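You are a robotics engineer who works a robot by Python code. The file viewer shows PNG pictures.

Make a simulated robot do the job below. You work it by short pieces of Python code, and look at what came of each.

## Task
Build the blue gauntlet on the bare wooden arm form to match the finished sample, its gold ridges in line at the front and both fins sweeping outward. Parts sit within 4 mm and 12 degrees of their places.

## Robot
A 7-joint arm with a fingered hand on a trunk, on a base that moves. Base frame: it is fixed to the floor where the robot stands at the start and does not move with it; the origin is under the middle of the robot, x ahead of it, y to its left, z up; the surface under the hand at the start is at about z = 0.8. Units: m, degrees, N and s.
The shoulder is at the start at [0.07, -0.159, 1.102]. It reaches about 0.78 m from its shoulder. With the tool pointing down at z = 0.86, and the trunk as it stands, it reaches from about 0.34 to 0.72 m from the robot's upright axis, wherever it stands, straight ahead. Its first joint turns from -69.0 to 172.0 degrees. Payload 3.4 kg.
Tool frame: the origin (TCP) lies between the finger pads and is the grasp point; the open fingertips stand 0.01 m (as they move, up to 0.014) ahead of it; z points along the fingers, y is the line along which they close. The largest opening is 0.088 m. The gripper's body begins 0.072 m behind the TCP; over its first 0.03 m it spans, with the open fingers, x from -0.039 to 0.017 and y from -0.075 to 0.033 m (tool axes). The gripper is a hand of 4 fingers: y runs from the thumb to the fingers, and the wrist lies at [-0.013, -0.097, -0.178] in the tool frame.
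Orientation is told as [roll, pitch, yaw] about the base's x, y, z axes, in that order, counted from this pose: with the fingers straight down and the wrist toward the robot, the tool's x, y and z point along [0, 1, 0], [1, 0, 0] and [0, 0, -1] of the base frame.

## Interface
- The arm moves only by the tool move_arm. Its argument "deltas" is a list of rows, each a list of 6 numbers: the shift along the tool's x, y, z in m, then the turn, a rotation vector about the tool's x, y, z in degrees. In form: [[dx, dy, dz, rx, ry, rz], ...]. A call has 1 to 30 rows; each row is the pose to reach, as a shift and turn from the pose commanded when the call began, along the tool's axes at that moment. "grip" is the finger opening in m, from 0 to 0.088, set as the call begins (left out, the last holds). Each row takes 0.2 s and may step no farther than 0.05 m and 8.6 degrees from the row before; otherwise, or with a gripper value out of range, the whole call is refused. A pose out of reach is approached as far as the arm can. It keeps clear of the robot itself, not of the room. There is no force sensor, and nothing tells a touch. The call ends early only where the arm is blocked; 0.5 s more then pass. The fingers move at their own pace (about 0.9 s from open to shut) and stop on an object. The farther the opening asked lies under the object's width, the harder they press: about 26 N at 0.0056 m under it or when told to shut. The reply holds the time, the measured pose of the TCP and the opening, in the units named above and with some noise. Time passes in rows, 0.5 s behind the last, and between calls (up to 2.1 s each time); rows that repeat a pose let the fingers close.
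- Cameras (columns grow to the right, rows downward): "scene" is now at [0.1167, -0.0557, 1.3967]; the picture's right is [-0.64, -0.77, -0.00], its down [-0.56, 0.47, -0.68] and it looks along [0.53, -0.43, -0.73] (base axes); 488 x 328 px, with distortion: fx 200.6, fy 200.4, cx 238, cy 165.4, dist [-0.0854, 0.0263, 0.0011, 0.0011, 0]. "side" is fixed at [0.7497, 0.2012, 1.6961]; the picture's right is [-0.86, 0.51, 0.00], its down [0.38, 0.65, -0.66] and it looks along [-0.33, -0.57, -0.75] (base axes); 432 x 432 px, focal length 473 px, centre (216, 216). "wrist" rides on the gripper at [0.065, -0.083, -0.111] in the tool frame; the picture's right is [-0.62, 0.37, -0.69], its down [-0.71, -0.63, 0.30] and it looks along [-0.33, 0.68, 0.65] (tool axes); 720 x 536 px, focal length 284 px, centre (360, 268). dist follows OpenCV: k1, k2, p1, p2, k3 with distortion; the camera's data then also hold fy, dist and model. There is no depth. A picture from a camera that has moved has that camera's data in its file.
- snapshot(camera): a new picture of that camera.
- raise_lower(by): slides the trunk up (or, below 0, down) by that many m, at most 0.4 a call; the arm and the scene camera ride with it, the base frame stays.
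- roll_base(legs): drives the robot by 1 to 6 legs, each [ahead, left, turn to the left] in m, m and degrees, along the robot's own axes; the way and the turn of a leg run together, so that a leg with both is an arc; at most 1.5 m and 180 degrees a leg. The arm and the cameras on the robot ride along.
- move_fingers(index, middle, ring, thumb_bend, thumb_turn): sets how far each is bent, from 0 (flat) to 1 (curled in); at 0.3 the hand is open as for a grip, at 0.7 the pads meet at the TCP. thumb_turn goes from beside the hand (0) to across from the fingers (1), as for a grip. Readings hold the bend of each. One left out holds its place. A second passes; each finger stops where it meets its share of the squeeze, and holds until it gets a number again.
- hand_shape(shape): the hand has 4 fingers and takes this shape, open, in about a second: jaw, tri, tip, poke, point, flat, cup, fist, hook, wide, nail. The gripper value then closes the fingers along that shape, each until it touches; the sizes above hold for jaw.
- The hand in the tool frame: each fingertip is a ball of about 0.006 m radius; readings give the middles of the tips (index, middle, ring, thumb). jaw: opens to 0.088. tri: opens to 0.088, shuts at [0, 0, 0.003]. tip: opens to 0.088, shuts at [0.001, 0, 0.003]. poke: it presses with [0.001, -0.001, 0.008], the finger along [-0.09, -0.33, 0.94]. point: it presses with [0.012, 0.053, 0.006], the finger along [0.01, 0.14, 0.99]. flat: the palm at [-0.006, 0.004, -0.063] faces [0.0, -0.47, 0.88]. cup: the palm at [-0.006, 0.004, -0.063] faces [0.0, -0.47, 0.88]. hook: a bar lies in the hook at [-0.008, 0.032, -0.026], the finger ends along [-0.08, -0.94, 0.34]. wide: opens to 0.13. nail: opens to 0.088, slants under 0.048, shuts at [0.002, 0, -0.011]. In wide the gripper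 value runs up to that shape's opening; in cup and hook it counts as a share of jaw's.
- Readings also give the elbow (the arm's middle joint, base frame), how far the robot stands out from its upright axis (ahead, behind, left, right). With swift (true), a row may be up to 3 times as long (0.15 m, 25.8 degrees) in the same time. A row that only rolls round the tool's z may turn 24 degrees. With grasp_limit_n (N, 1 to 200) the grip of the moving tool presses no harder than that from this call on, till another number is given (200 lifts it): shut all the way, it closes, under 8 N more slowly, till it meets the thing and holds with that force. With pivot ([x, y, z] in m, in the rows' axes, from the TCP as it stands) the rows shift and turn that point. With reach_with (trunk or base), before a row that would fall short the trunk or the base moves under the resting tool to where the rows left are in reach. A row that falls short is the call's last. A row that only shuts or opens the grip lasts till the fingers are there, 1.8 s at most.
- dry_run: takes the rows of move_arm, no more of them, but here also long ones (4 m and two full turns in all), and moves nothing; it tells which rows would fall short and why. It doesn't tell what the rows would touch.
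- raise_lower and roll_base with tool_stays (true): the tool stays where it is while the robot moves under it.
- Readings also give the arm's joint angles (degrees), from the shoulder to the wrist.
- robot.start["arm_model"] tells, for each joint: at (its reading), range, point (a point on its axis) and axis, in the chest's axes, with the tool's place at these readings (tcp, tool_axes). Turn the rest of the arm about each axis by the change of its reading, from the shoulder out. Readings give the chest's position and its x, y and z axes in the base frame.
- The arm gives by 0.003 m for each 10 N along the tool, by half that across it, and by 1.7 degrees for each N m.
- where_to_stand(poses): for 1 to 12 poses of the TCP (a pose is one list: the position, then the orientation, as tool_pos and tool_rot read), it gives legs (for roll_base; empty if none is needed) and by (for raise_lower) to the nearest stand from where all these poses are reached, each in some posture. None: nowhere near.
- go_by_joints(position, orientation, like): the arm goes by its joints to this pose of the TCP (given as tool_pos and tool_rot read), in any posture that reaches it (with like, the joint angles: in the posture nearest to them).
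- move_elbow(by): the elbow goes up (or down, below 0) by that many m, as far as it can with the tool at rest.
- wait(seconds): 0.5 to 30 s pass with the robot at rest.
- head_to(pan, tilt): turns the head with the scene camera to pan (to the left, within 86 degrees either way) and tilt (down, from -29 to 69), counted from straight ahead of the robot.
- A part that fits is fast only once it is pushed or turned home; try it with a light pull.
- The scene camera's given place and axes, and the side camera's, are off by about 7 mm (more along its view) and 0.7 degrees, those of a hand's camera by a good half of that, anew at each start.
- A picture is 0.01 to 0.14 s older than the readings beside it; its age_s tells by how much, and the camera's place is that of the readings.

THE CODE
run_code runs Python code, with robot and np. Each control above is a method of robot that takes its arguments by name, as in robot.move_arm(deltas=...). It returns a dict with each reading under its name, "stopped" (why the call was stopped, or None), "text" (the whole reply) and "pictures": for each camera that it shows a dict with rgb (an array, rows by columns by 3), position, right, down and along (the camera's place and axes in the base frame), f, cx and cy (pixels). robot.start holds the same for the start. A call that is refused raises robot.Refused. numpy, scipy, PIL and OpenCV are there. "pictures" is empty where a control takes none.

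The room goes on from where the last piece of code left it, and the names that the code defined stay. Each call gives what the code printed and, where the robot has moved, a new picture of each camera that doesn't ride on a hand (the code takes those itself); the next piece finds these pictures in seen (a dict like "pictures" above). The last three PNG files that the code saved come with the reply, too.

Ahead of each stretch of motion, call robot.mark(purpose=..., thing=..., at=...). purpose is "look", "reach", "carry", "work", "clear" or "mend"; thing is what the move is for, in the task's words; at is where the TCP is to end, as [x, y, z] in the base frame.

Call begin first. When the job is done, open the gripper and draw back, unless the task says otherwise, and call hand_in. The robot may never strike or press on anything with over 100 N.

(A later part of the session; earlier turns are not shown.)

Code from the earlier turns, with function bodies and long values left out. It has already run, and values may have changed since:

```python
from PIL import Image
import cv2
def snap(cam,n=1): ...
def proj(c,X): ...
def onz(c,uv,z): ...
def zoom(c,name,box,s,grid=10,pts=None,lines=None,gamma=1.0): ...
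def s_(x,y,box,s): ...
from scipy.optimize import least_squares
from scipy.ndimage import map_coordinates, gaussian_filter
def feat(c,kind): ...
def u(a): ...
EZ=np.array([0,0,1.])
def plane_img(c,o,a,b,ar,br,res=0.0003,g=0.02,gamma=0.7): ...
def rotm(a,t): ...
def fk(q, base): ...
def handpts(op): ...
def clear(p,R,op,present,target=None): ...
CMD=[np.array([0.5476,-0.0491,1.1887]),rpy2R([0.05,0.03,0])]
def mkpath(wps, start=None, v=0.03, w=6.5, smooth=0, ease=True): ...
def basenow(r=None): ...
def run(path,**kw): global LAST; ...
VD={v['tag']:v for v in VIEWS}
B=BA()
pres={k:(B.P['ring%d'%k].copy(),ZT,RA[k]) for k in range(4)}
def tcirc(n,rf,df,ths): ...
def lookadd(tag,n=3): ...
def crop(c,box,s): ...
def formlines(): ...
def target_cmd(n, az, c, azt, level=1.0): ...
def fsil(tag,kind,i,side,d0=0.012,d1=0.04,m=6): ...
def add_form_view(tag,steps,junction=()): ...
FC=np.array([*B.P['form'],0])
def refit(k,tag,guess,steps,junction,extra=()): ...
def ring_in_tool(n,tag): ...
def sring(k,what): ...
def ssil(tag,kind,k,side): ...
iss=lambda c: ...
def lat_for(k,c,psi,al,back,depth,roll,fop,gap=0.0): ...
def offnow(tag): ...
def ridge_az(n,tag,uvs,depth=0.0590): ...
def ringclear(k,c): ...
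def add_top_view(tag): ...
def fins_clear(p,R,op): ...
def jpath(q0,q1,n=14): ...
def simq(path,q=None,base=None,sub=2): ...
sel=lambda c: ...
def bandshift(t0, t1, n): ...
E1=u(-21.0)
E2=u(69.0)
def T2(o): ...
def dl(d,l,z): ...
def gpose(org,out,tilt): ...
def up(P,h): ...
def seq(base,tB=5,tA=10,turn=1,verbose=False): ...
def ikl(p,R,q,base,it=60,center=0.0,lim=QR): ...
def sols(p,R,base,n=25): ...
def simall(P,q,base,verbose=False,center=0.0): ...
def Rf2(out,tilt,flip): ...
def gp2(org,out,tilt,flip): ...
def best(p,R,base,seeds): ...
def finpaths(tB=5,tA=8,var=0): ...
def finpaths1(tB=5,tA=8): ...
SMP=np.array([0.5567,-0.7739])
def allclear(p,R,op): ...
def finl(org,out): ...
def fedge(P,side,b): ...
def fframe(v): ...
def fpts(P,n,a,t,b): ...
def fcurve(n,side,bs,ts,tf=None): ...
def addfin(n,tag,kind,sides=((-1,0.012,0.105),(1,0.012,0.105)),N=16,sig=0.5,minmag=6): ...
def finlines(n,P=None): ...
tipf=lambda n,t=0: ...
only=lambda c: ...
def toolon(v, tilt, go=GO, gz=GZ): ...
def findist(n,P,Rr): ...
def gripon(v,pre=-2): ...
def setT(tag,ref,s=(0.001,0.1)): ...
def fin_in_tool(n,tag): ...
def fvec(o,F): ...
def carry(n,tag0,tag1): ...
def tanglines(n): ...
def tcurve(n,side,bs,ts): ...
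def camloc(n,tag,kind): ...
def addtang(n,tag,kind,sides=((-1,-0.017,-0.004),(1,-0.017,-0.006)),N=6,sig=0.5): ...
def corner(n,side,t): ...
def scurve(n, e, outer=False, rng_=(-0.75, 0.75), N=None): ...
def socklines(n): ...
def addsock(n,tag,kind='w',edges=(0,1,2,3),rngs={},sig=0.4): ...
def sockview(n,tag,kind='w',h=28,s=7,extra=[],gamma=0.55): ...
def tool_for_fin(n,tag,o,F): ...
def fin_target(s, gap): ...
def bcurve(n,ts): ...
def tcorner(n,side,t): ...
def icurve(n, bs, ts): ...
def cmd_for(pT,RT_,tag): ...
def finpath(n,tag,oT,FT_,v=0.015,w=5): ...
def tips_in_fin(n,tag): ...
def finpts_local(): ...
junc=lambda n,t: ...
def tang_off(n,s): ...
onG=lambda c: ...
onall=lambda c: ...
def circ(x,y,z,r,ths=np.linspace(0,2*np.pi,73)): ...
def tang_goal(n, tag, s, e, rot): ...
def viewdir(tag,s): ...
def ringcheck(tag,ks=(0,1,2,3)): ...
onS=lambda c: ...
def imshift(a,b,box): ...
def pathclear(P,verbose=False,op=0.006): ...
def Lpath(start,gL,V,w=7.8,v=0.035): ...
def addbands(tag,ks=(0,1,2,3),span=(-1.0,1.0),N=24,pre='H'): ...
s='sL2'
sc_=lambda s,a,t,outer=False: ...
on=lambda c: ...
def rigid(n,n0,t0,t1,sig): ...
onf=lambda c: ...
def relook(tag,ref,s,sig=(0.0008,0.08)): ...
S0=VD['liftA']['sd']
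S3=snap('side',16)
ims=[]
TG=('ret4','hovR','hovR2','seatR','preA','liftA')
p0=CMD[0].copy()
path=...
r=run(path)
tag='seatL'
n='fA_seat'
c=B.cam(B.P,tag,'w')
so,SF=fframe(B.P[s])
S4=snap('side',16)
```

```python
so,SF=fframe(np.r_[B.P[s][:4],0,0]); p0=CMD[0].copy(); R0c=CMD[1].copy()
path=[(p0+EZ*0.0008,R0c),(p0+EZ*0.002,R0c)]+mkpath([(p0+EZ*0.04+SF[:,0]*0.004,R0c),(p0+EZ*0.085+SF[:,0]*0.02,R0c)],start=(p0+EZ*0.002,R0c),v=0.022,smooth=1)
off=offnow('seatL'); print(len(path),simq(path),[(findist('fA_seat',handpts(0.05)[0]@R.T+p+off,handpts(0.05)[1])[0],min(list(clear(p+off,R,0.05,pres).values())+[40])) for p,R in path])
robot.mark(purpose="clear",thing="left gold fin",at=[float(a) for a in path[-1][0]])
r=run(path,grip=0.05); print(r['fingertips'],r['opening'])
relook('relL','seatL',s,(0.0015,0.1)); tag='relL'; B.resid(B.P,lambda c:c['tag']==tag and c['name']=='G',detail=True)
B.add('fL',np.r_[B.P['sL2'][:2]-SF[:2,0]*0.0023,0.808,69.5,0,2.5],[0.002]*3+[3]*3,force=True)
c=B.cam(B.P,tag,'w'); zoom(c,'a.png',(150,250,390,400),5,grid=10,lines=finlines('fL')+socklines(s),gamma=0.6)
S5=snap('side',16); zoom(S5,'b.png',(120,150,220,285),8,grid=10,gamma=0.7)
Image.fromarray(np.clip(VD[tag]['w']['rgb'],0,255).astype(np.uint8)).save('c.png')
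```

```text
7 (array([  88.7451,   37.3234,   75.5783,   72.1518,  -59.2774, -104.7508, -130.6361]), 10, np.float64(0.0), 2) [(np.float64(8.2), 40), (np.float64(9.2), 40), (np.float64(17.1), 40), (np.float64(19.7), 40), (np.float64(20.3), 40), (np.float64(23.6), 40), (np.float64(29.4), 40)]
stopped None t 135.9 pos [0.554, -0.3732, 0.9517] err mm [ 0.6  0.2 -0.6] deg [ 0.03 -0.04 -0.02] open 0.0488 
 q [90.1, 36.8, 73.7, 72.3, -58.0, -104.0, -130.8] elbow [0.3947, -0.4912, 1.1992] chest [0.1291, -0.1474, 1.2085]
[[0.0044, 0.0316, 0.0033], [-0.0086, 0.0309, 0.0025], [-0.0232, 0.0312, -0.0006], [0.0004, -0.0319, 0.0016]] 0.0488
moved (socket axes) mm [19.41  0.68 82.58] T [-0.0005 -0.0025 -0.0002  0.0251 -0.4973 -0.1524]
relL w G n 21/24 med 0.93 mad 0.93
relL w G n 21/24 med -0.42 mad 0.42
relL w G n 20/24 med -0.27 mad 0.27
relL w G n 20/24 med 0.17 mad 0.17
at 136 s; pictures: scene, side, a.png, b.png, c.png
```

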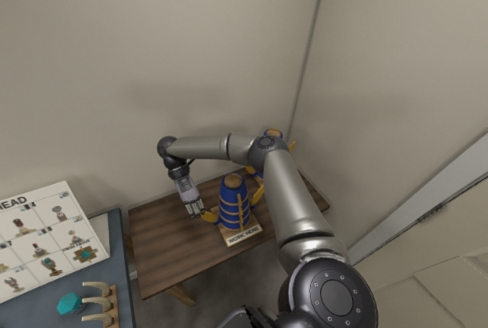

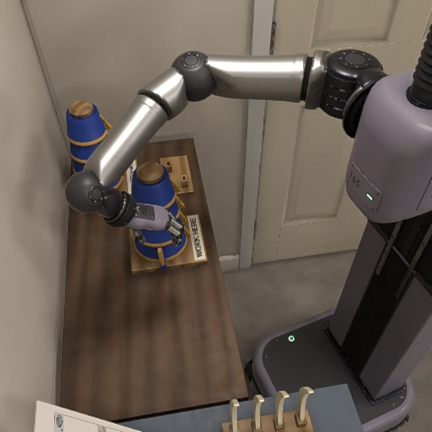

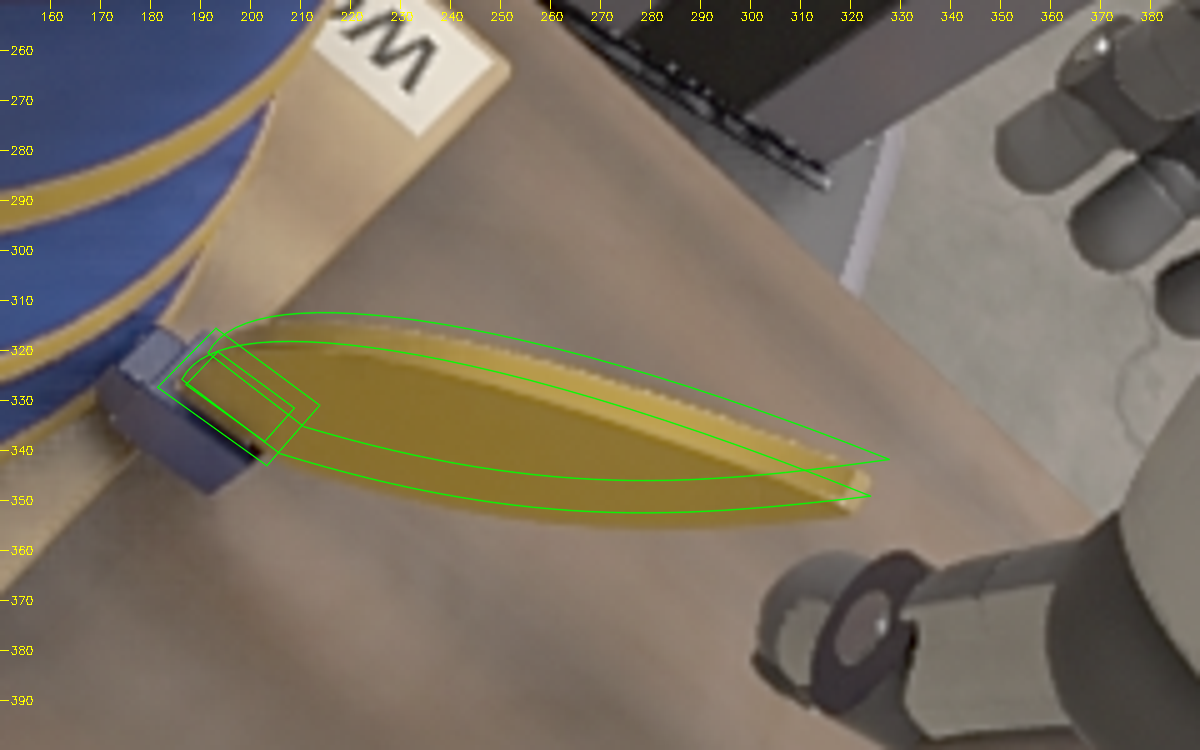

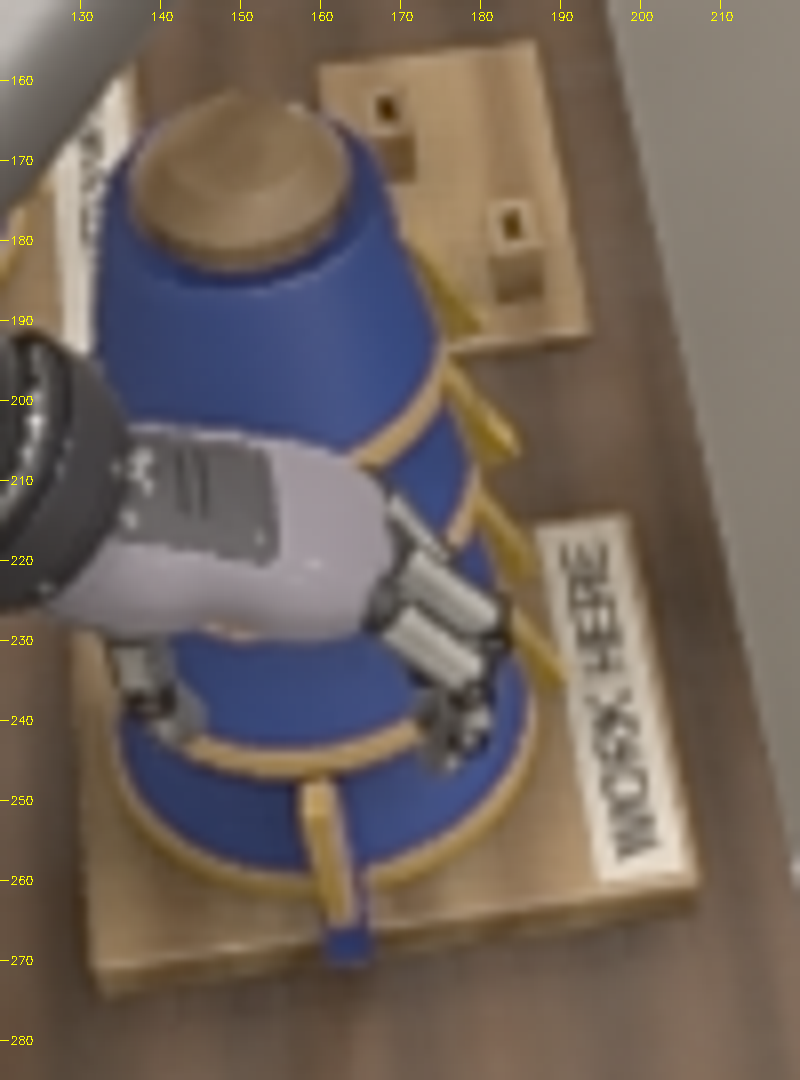

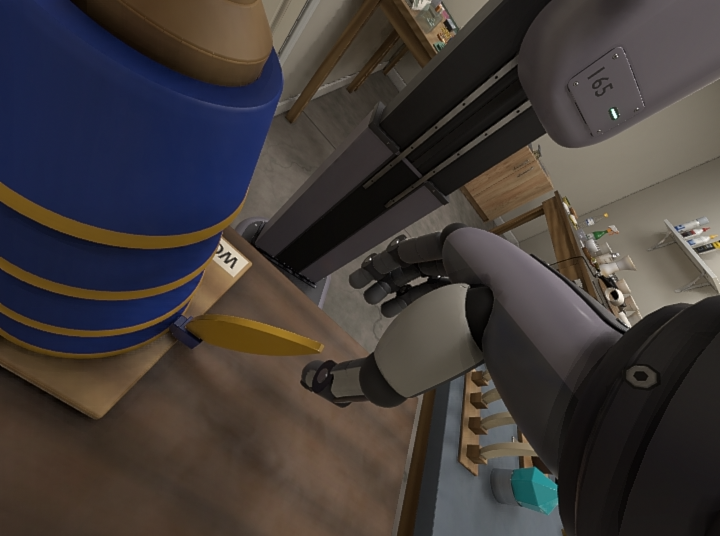

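```python
print('socket bottom shift vs ret4',imshift(VD['ret4']['sd'],S5,(158,267,169,273)),'vs liftA',imshift(S0,S5,(158,267,169,273)),'pressed',imshift(S0,S4,(158,267,169,273)))
for nm,box in[('band1 left',(135,246,150,262)),('band1 right',(170,248,186,261)),('band2',(146,241,157,249)),('ridge1',(184,226,191,238)),('top',(134,160,166,188)),('label',(192,215,207,260))]:
    print(nm,np.round(imshift(S0,S5,box),2),np.round(imshift(S0,S4,box),2))
tag='relL'; B.curves=[c for c in B.curves if c['tag']!=tag]
B.add('J0',B.P['H0'].copy(),[0.002,0.002,0.001,2,2],force=True)
addbands(tag,(1,2,3),span=(-1.1,1.1)); addbands(tag,(0,),span=(-1.2,1.2),N=40,pre='J')
B.prior['T'+tag]=(B.P['TinL'].copy(),np.array([0.0015]*3+[0.1]*3))
on=lambda c:c['tag']==tag
for w in(3,2): B.search(w,on); B.solve(['T'+tag,'J0'],on,cov=True)
B.resid(B.P,on,detail=True); print(B.P['T'+tag],'\nJ0',B.P['J0'],B.sd['J0'],'\nH0',B.P['H0'])
addfin('fL',tag,'w',((-1,0.02,0.105),(1,0.006,0.105)),N=20); B.point(tag,'w',tipf('fL'),s_(857,492,(150,250),5),0.8,'fL')
onf=lambda c:c['name']=='fL'
for w in(5,3,2): B.search(w,onf); B.solve(['fL'],onf,cov=True)
print(B.P['fL'],B.sd['fL'])
ims=[crop(x,(128,225,198,280),9) for x in(S0,S5)]; Image.fromarray(np.hstack(ims)).save('a.png')
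c=B.cam(B.P,tag,'w'); zoom(c,'b.png',(160,300,240,365),14,grid=10,gamma=0.6)
zoom(snap('scene',12),'c.png',(185,160,285,255),11,grid=10,gamma=0.7)
```

```text
socket bottom shift vs ret4 [ 0.4523 -0.1314] vs liftA [-0.3375  0.2404] pressed [-0.3875  0.3032]
band1 left [ 0.75 -0.03] [3.72 2.75]
band1 right [ 0.22 -0.51] [ 1.62 -2.56]
band2 [-0.11 -0.07] [ 0.97 -2.69]
ridge1 [0.26 0.35] [ 0.15 -0.46]
top [0.42 0.14] [4.43 2.52]
label [-0.02  0.02] [-0.02  0.01]
relL w G n 19/24 med 0.03 mad 0.05
relL w G n 19/24 med -0.04 mad 0.06
relL w G n 18/24 med 0.03 mad 0.07
relL w G n 29/40 med 0.02 mad 0.05
[-0.0004 -0.0026 -0.0004 -0.0319 -0.2307 -0.143 ] 
J0 [ 0.5083 -0.4912  0.8494 -0.922   0.4581] [0.0012 0.0012 0.0009 1.1975 1.3603] 
H0 [ 0.5091 -0.4902  0.8492 -0.6436 -0.113 ]
[ 0.5362 -0.4203  0.8083 68.6858  0.8424  2.2154] [0.0006 0.001  0.0017 0.4946 0.669  0.9393]
at 136 s; pictures: a.png, b.png, c.png
```

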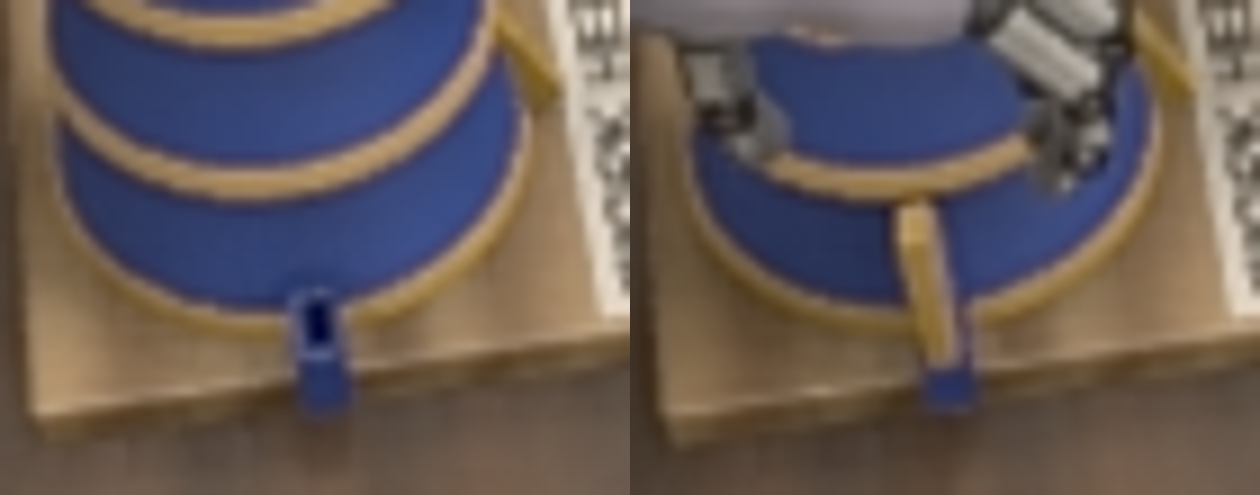

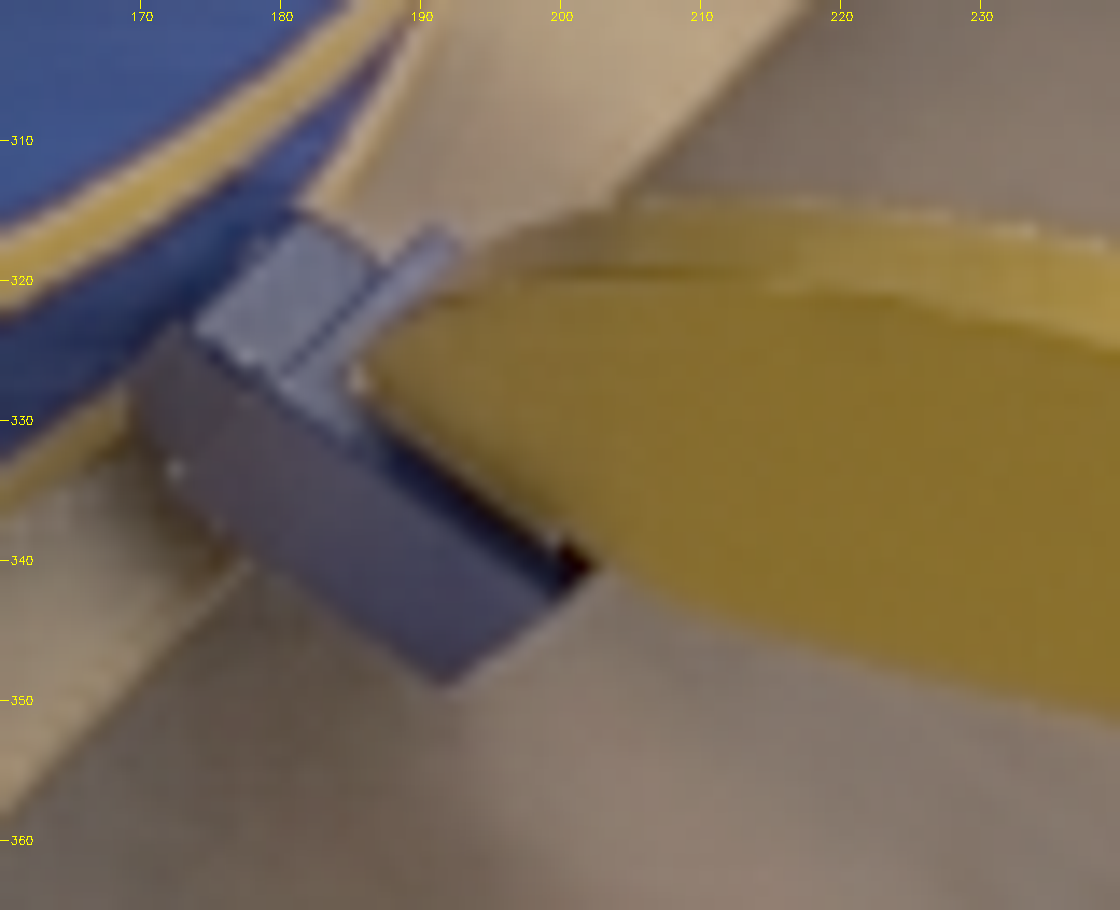

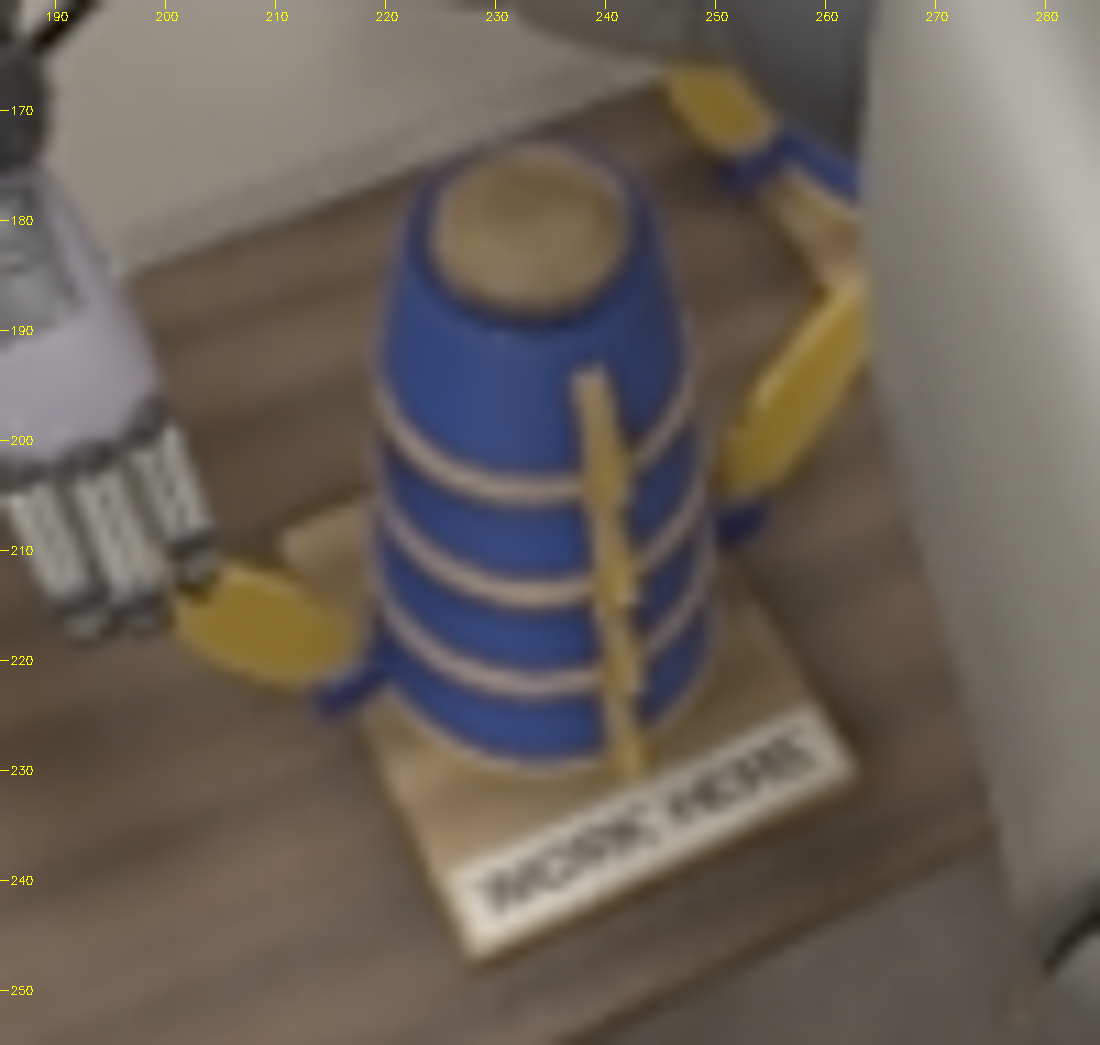

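```python
p0,R0c=CMD[0].copy(),CMD[1].copy(); off=offnow('relL')
def rz(a): return rotm(EZ,np.radians(a))@R0c
for W in[[(dl(0.61,-0.115,0.985),rz(-30)),(dl(0.53,-0.09,1.0),rz(-85))],[(dl(0.61,-0.115,0.985),rz(-30)),(dl(0.52,-0.08,1.0),rz(-105))],[(dl(0.60,-0.115,0.985),rz(-30)),(dl(0.50,-0.07,1.0),rz(-90))]]:
    P=mkpath(W,smooth=1.5,w=7.5,v=0.03); s_q=simq(P); H,Rr=handpts(0.088)
    print(len(P),np.round(s_q[0]),s_q[1:],'gauntlet',min(min(list(clear(p+off,R,0.088,pres).values())+[40]) for p,R in P),'fin',min(findist('fL',H@R.T+p+off,Rr)[0] for p,R in P))
    p,R,J,_=fk(s_q[0],basenow()); Wp=H@R.T+p; print('  end: to form axis',np.hypot(*(Wp[:,:2]-FC[:2]).T).min().round(3),'to fin',findist('fL',Wp,Rr)[0],'elbow',np.round(J[3],2),'wrist',np.round(J[5],2),'max l',(Wp@E2).max().round(2))
    print('  side px',np.round(proj(B.cam(B.P,'relL','sd'),[p,J[5],J[3]])).tolist(),'scene px',np.round(proj(B.cam(B.P,'relL','sc'),[p,J[5],J[3]])).tolist())
```

```text
13 [101.  73.  70. 131. -69. -47. -34.] (12, np.float64(0.0), 11) gauntlet 40 fin 43.1
  end: to form axis 0.122 to fin 132.9 elbow [ 0.25 -0.58  1.22] wrist [ 0.46 -0.38  1.17] max l -0.04
  side px [[223.0, 237.0], [194.0, 132.0], [234.0, 25.0]] scene px [[188.0, 241.0], [214.0, 177.0], [352.0, 160.0]]
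16 [105.  76.  66. 141. -94. -41.   4.] (3, np.float64(0.0), 15) gauntlet 40 fin 43.1
  end: to form axis 0.151 to fin 155.9 elbow [ 0.24 -0.59  1.22] wrist [ 0.41 -0.36  1.17] max l -0.03
  side px [[229.0, 241.0], [221.0, 131.0], [239.0, 22.0]] scene px [[185.0, 246.0], [220.0, 194.0], [359.0, 162.0]]
14 [103.  72.  67. 139. -81. -42. -16.] (5, np.float64(0.0), 13) gauntlet 40 fin 41.0
  end: to form axis 0.162 to fin 163.9 elbow [ 0.25 -0.58  1.22] wrist [ 0.43 -0.35  1.17] max l -0.02
  side px [[241.0, 243.0], [218.0, 136.0], [233.0, 24.0]] scene px [[184.0, 255.0], [213.0, 194.0], [350.0, 158.0]]
at 136 s; pictures: none, as the robot has not moved
```

```python
P=mkpath([(dl(0.61,-0.112,0.987),rz(-28)),(dl(0.53,-0.075,1.0),rz(-82))],smooth=1.5,w=7.5,v=0.03); print(simq(P))
robot.mark(purpose="clear",thing="finished gauntlet",at=[float(a) for a in P[-1][0]])
r=run(P,grip=0.088)
V=lookadd('end',6); V['sckey']='sc2'
zoom(V['sd'],'a.png',(55,90,225,285),6,grid=0,gamma=0.75)
zoom(V['sc'],'b.png',(185,115,325,255),8,grid=0,gamma=0.7)
```

```text
(array([101.3041,  68.4026,  69.8678, 128.9322, -67.4587, -46.8796, -35.0204]), 13, np.float64(0.0), 11)
stopped None t 138.9 pos [0.468, -0.2616, 1.0004] err mm [ 0.1 -1.6  0.4] deg [-0.01  0.06 -0.02] open 0.0879 
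 q [102.1, 67.8, 68.7, 129.0, -67.8, -46.1, -34.6] elbow [0.2711, -0.5771, 1.2265] chest [0.1271, -0.1471, 1.2113]
at 139 s; pictures: scene, side, a.png, b.png
```

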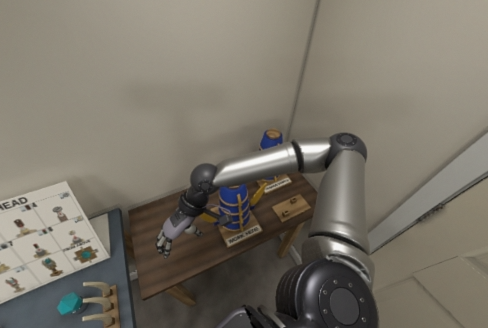

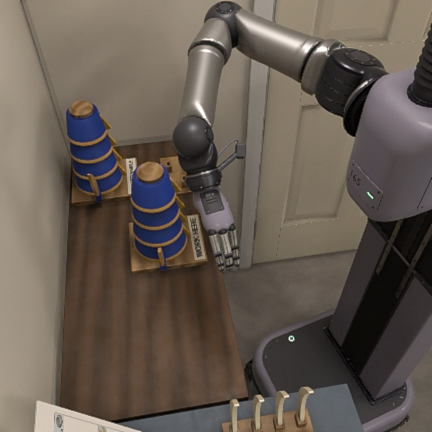

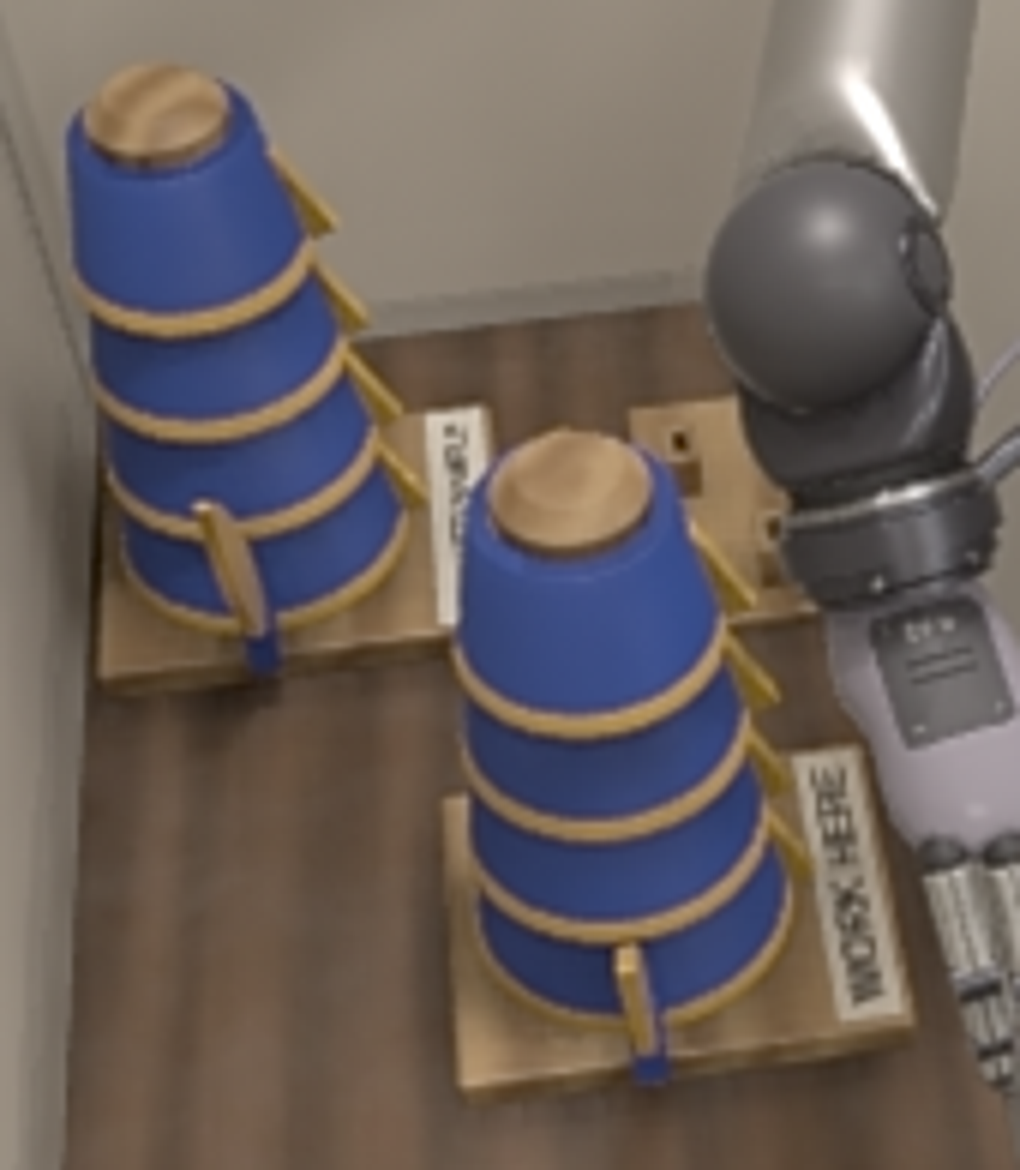

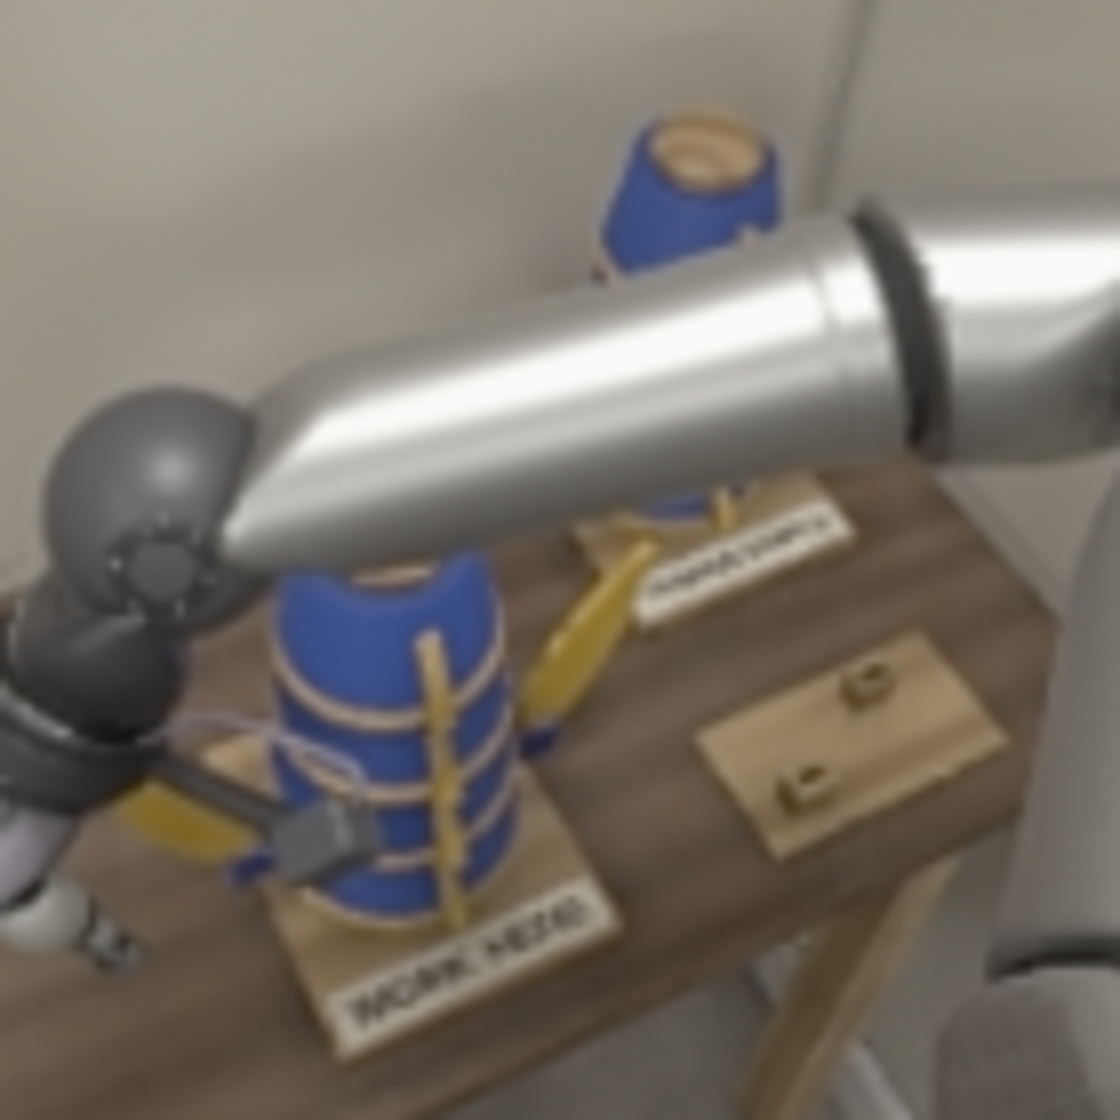

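```python
tag='end'; cs=B.cam(B.P,tag,'sd')
for nm,c0 in(('work',np.array([0.5088,-0.4916])),('sample',SMP)):
    out=[]
    for k in range(4):
        n='F%s%d'%(nm,k); B.add(n,np.r_[c0,B.P['G%d'%k][2],0,0],[0.003,0.0003,0.004,0.01,0.01],force=True)
        d=cs['position'][:2]-c0; a0=np.arctan2(d[1],d[0]); ths=a0+np.r_[np.linspace(-1.2,-0.3,12),np.linspace(0.3,1.1,12)]
        B.curve(tag,'sd',tcirc(n,lambda P,k=k:P['shape'][2]-k*P['shape'][4],lambda P:P['shape'][3],ths),'blue',-1,0.4,8,name=n)
        on=lambda c:c['name']==n
        for w in(2,1.5): B.search(w,on); B.solve([n],on)
        out.append(np.round((B.P[n][:3]-np.r_[c0,B.P['G%d'%k][2]])*1000,1))
    print(nm,out)
for t in('preA','relL','end'):
    print(t,'right fin shift in scene px vs preA (label-corrected)',np.round(imshift(VD['preA']['sc'],VD[t]['sc'],(250,194,261,210))-imshift(VD['preA']['sc'],VD[t]['sc'],(228,226,260,245)),2))
nomL=np.r_[np.array([0.5088,-0.4916])+u(69)[:2]*(0.0776-0.0023),0.808,69,0,0]; print('left fin base vs nominal mm',np.round((B.P['fL'][:3]-nomL[:3])*1000,1),'angles',np.round(B.P['fL'][3:]-nomL[3:],1))
B.add('nomL',nomL,force=True); B.add('nomS',np.r_[SMP+u(69)[:2]*0.0753,0.808,69,0,0],force=True)
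zoom(cs,'a.png',(70,160,190,280),9,grid=0,gamma=0.75,lines=finlines('nomL')+finlines('nomS'))
```

```text
work [array([-0.5,  0. , -1.3]), array([ 0.9, -0. , -0.3]), array([-0.1, -0. ,  0.6]), array([ 0.2,  0. , -0.7])]
sample [array([-0.1,  0. , -2.1]), array([-0.3,  0. , -1.6]), array([-0.6,  0. , -1.2]), array([-0.7,  0. , -1.3])]
preA right fin shift in scene px vs preA (label-corrected) [0. 0.]
relL right fin shift in scene px vs preA (label-corrected) [ 1.77 -0.8 ]
end right fin shift in scene px vs preA (label-corrected) [1.01 0.13]
left fin base vs nominal mm [0.4 1.  0.3] angles [-0.3  0.8  2.2]
at 139 s; pictures: a.png
```

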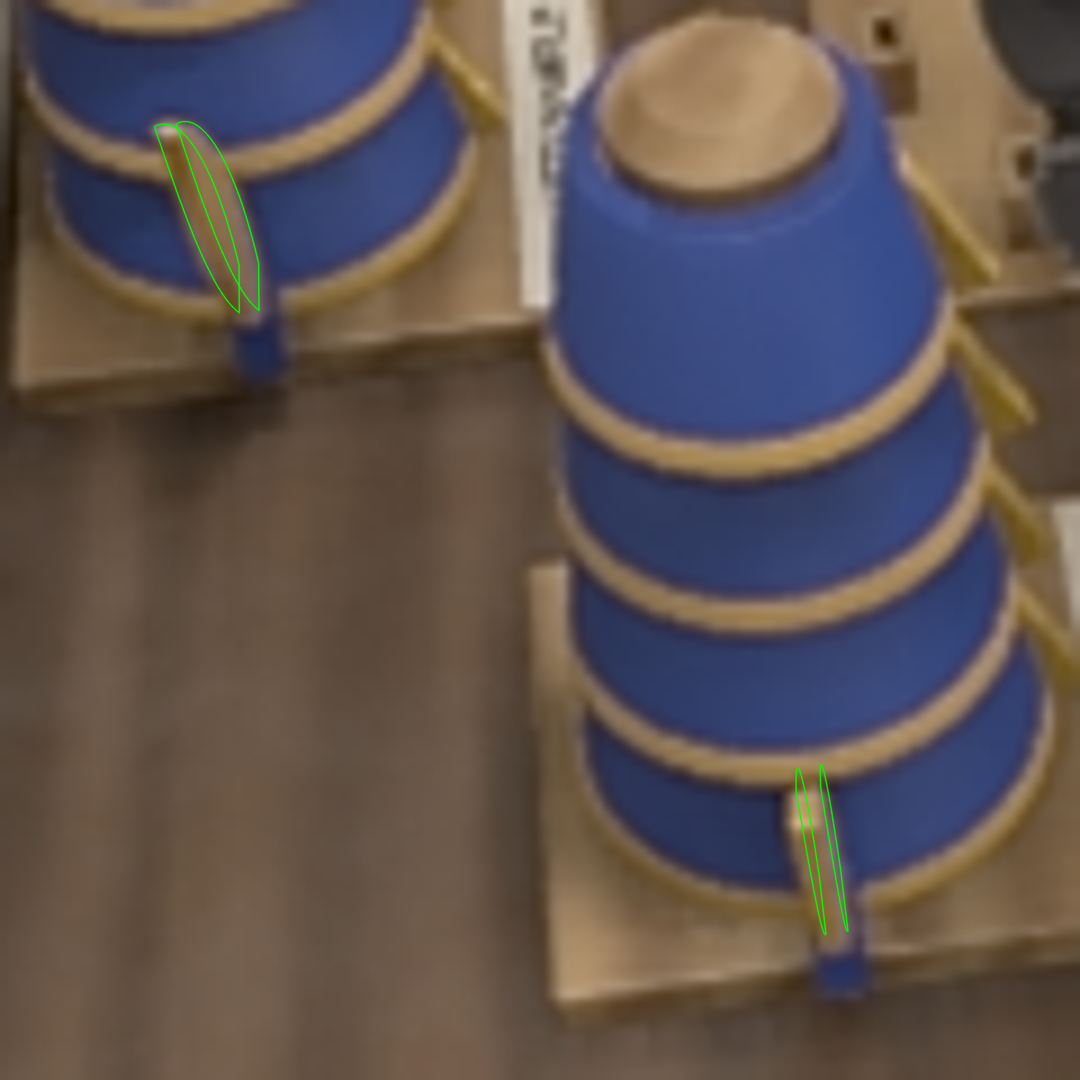

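```python
TG=('roll','preA','liftA','hovL','relL','end'); ims=[]
for t in TG:
    a=crop(VD[t]['sc'],(236,178,272,236),11).copy(); cv2.putText(a,t,(4,16),0,0.6,(255,255,0),1)
    for x in range(0,a.shape[1],66): a[:,x]=(a[:,x]*0.6+np.array([0,100,0])).astype(np.uint8)
    for y in range(0,a.shape[0],66): a[y]=(a[y]*0.6+np.array([0,100,0])).astype(np.uint8)
    ims.append(a)
Image.fromarray(np.vstack([np.hstack(ims[:3]),np.hstack(ims[3:])])).save('a.png')
def fshift(a,b,box,ft):
    A=feat(a,ft)[box[1]:box[3],box[0]:box[2]]; Fb=feat(b,ft); yy,xx=np.mgrid[box[1]:box[3],box[0]:box[2]]
    return least_squares(lambda s:(s[2]*map_coordinates(Fb,[yy+s[1],xx+s[0]],order=3)+s[3]-A).ravel(),[0.3,0,1,0]).x[:2]
for t in TG:
    a,b=VD['liftA']['sc'],VD[t]['sc']; ref=fshift(a,b,(240,224,264,240),'lum')
    print(t,'label',np.round(ref,2),'fin',np.round(fshift(a,b,(251,188,263,205),'gold')-ref,2),'socket',np.round(fshift(a,b,(250,205,257,212),'blue')-ref,2),'ridge1',np.round(fshift(a,b,(237,224,246,230),'gold')-ref,2))
c=B.cam(B.P,'end','sc'); p_=proj(c,B.P['sR'][:3])[0]; print('px/mm out',proj(c,B.P['sR'][:3]-E2*1e-3)[0]-p_,'back',proj(c,B.P['sR'][:3]+E1*1e-3)[0]-p_,'up',proj(c,B.P['sR'][:3]+EZ*1e-3)[0]-p_)
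```

```text
roll label [0.04 0.17] fin [ 3.64 -7.5 ] socket [-0.42 -0.86] ridge1 [-0.19 -0.09]
preA label [-0.01 -0.01] fin [-0.02  0.03] socket [-0.01  0.05] ridge1 [ 0.01 -0.03]
liftA label [-0.  0.] fin [-0. -0.] socket [-0. -0.] ridge1 [ 0. -0.]
hovL label [0.35 0.08] fin [ 0.55 -0.64] socket [-0.38  0.06] ridge1 [ 0.   -0.05]
relL label [0.37 0.08] fin [0.8  0.29] socket [0.2  0.48] ridge1 [0.08 0.01]
end label [0.27 0.3 ] fin [ 1.08 -0.04] socket [0.5  0.38] ridge1 [0.04 0.13]
px/mm out [ 0.2169 -0.0938] back [-0.1173 -0.1924] up [ 0.0131 -0.1285]
at 139 s; pictures: a.png
```

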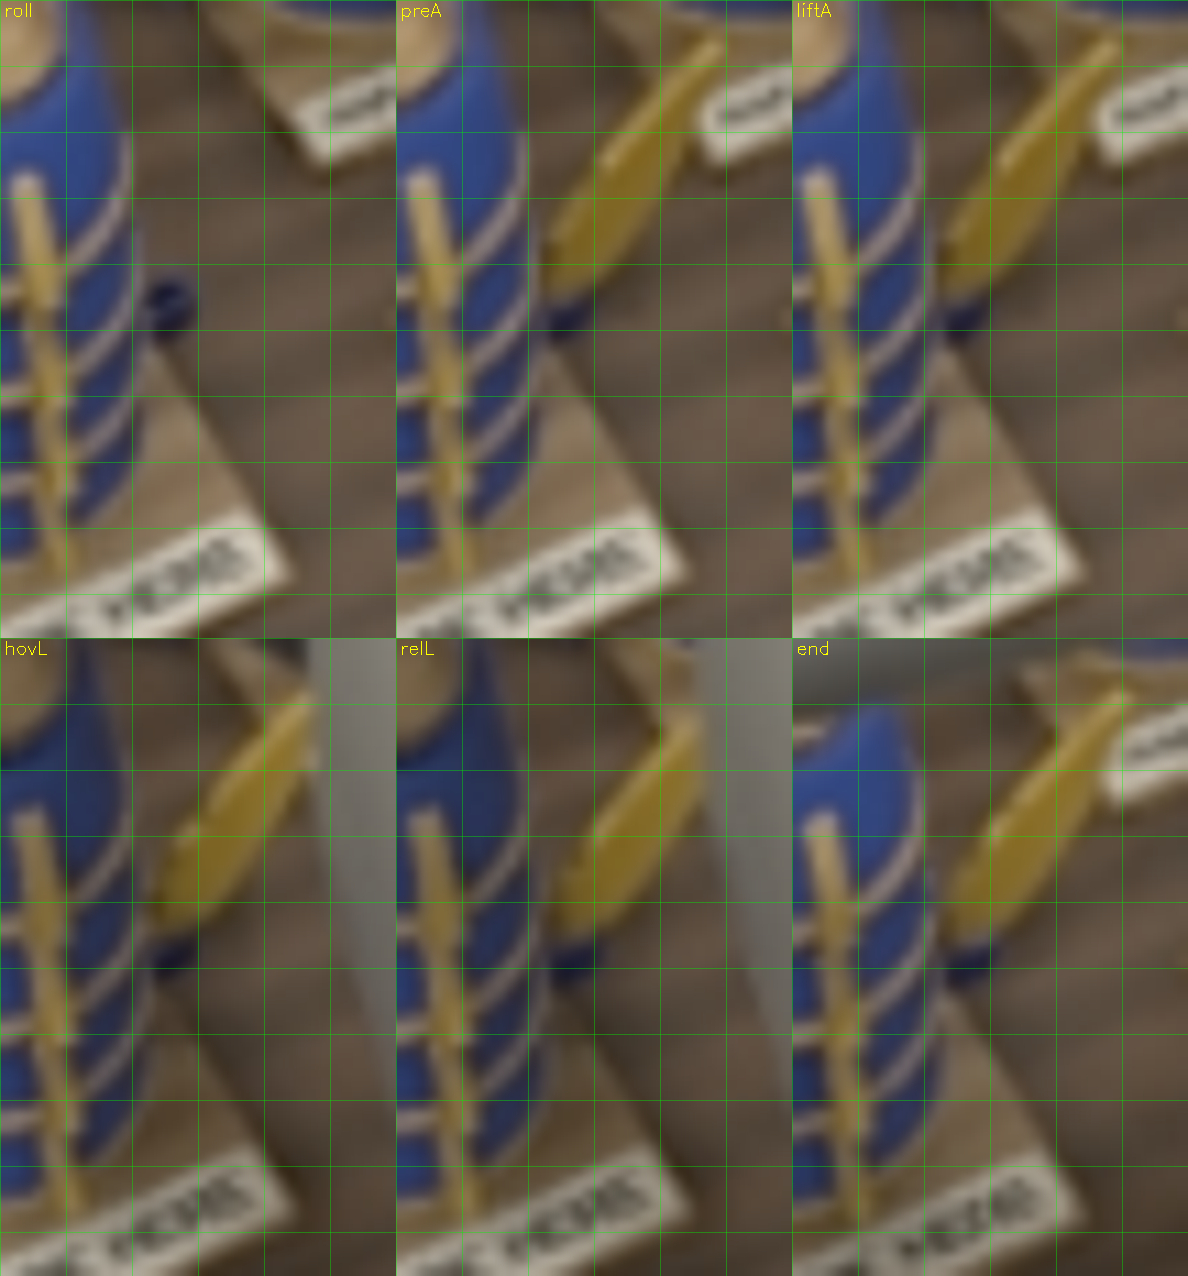

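```python
tag='end'; VD[tag]['sckey']='sc3'; B.add('sc3',B.P['sc2'].copy(),[0.005]*3+[0.6]*3,force=True); B.prior['sc3']=(B.P['sc3'].copy(),np.array([0.003]*3+[0.6]*3))
B.curves=[c for c in B.curves if not(c['tag']==tag and c['kind']=='sc')]
C0=np.array([0.509,-0.4915,0])
def line(a,b,outw,N=10):
    t=np.linspace(0,1,N)[:,None]; X=a+t*(b-a); d=(b-a)/np.linalg.norm(b-a); return lambda P:(X,X+d*1e-3,X+outw*1e-3)
# label and plate edges as seen by the wrist camera (plane z 0.780)
cw=B.cam(B.P,'hovR','w'); cw2=B.cam(B.P,'hovR2','w')
def onlab(c,x,y): return onz(c,proj(c,C0+EZ*0.776-E2*x+E1*y)[0],0.780)
a=onlab(cw,0.0692,-0.0735); b=onlab(cw,0.0692,-0.0997); a2=onlab(cw2,0.0668,-0.0739); print(np.round((a-a2)*1000,1))
ft='lum'
B.curve(tag,'sc',line(a+E2*0.004,a+E2*0.05,E1),ft,-1,0.3,5,name='cal'); B.curve(tag,'sc',line(a-E1*0.005,b+E1*0.005,-E2,6),ft,-1,0.3,5,name='cal'); B.curve(tag,'sc',line(a+E2*0.09,a+E2*0.135,E1),ft,-1,0.3,5,name='cal'); B.curve(tag,'sc',line(a+E2*0.1416-E1*0.005,b+E2*0.1416+E1*0.005,E2,6),ft,-1,0.3,5,name='cal')
c=B.cam(B.P,tag,'sc'); d=c['position'][:2]-FC[:2]; a0=np.arctan2(d[1],d[0])
for k in(2,3): B.curve(tag,'sc',tcirc('H%d'%k,lambda P,k=k:P['shape'][2]-k*P['shape'][4],lambda P:P['shape'][3]+0.0,a0+np.r_[np.linspace(-0.3,0.15,5),np.linspace(0.65,1.2,7)]),'blue',-1,0.4,5,name='cal')
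on=lambda c:c['name']=='cal'
for w in(2.5,1.5,1.2): B.search(w,on); B.solve(['sc3'],on)
B.resid(B.P,on,detail=True)
nomR=np.r_[np.array([0.5088,-0.4916])+u(-111)[:2]*0.0753,0.808,-111,0,0]; B.add('nomR',nomR,force=True)
B.add('fRe',nomR+[0,0,0,0,0,2.4],[0.003,0.003,0.0005,1,1.5,0.5],force=True); addfin('fRe',tag,'sc',((-1,0.012,0.095),(1,0.01,0.095)),N=14,sig=0.3,minmag=3)
on=lambda c:c['name']=='fRe'
for w in(2,1.5): B.search(w,on); B.solve(['fRe'],on,cov=True)
for lab,pt in(('base',[0.002,0,0]),('middle',[0.02,0,0.045])):
    e=fpts(B.P,'fRe',np.array(pt[:1]),0,np.array(pt[2:]))[0]-fpts(B.P,'nomR',np.array(pt[:1]),0,np.array(pt[2:]))[0]; print('right',lab,'out,back,up mm',np.round(1000*np.array([-e@E2,e@E1,e[2]]),1))
    e=fpts(B.P,'fL',np.array(pt[:1]),0,np.array(pt[2:]))[0]-fpts(B.P,'nomL',np.array(pt[:1]),0,np.array(pt[2:]))[0]; print('left',lab,'out,back,up mm',np.round(1000*np.array([e@E2,e@E1,e[2]]),1))
print(B.P['fRe'],B.sd['fRe'])
zoom(B.cam(B.P,tag,'sc'),'a.png',(215,175,275,250),14,grid=0,gamma=0.7,lines=finlines('fRe')+[cv['fn'](B.P)[0] for cv in B.curves if cv['name']=='cal'])
```

```text
[-0.2 -0.3  0. ]
end sc cal n 10/10 med 0.09 mad 0.09
end sc cal n 6/6 med -0.11 mad 0.11
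end sc cal n 10/10 med 0.02 mad 0.03
end sc cal n 6/6 med -0.09 mad 0.09
end sc cal n 12/12 med 0.13 mad 0.13
end sc cal n 12/12 med 0.07 mad 0.07
right base out,back,up mm [-1.3 -2.1 -0.1]
left base out,back,up mm [1.1 0.  0.2]
right middle out,back,up mm [ 0.6 -1.3 -0.9]
left middle out,back,up mm [ 2.9  0.8 -0.6]
[   0.4804   -0.5599    0.808  -111.875    -1.362     2.428 ] [0.0007 0.0016 0.0005 0.7499 0.7059 0.4801]
at 139 s; pictures: a.png
```

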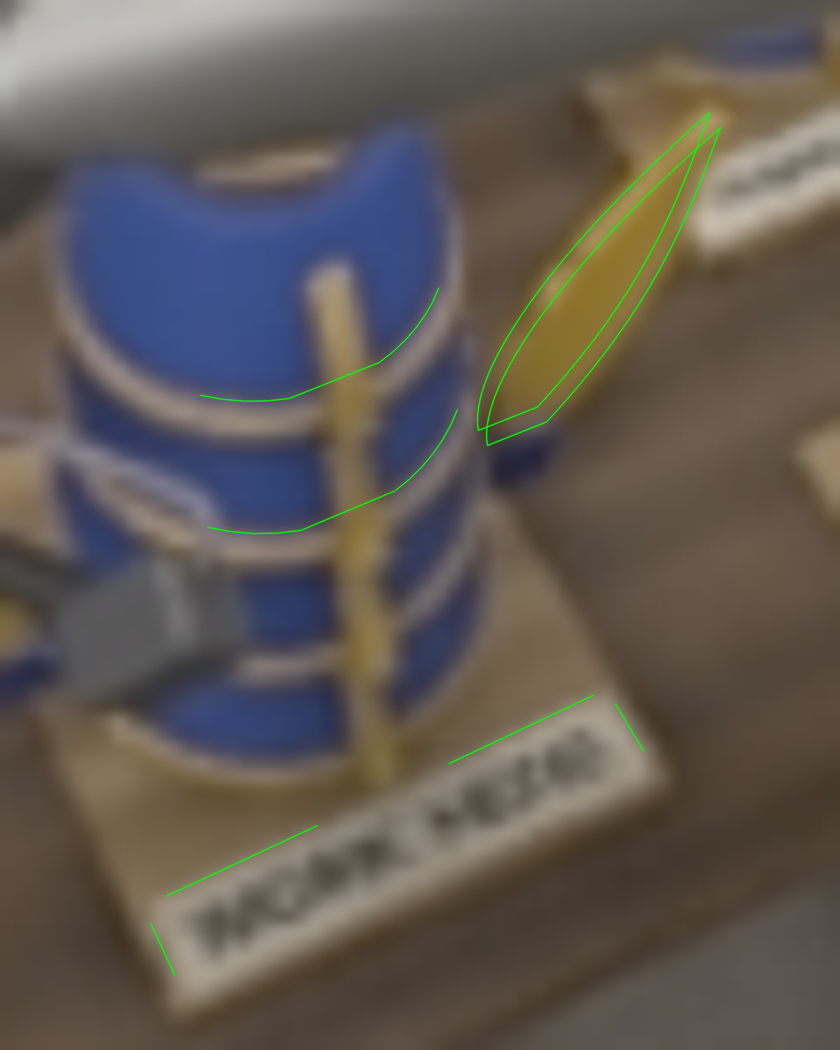

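Request:
hand_in()

```text
Handed in.
```

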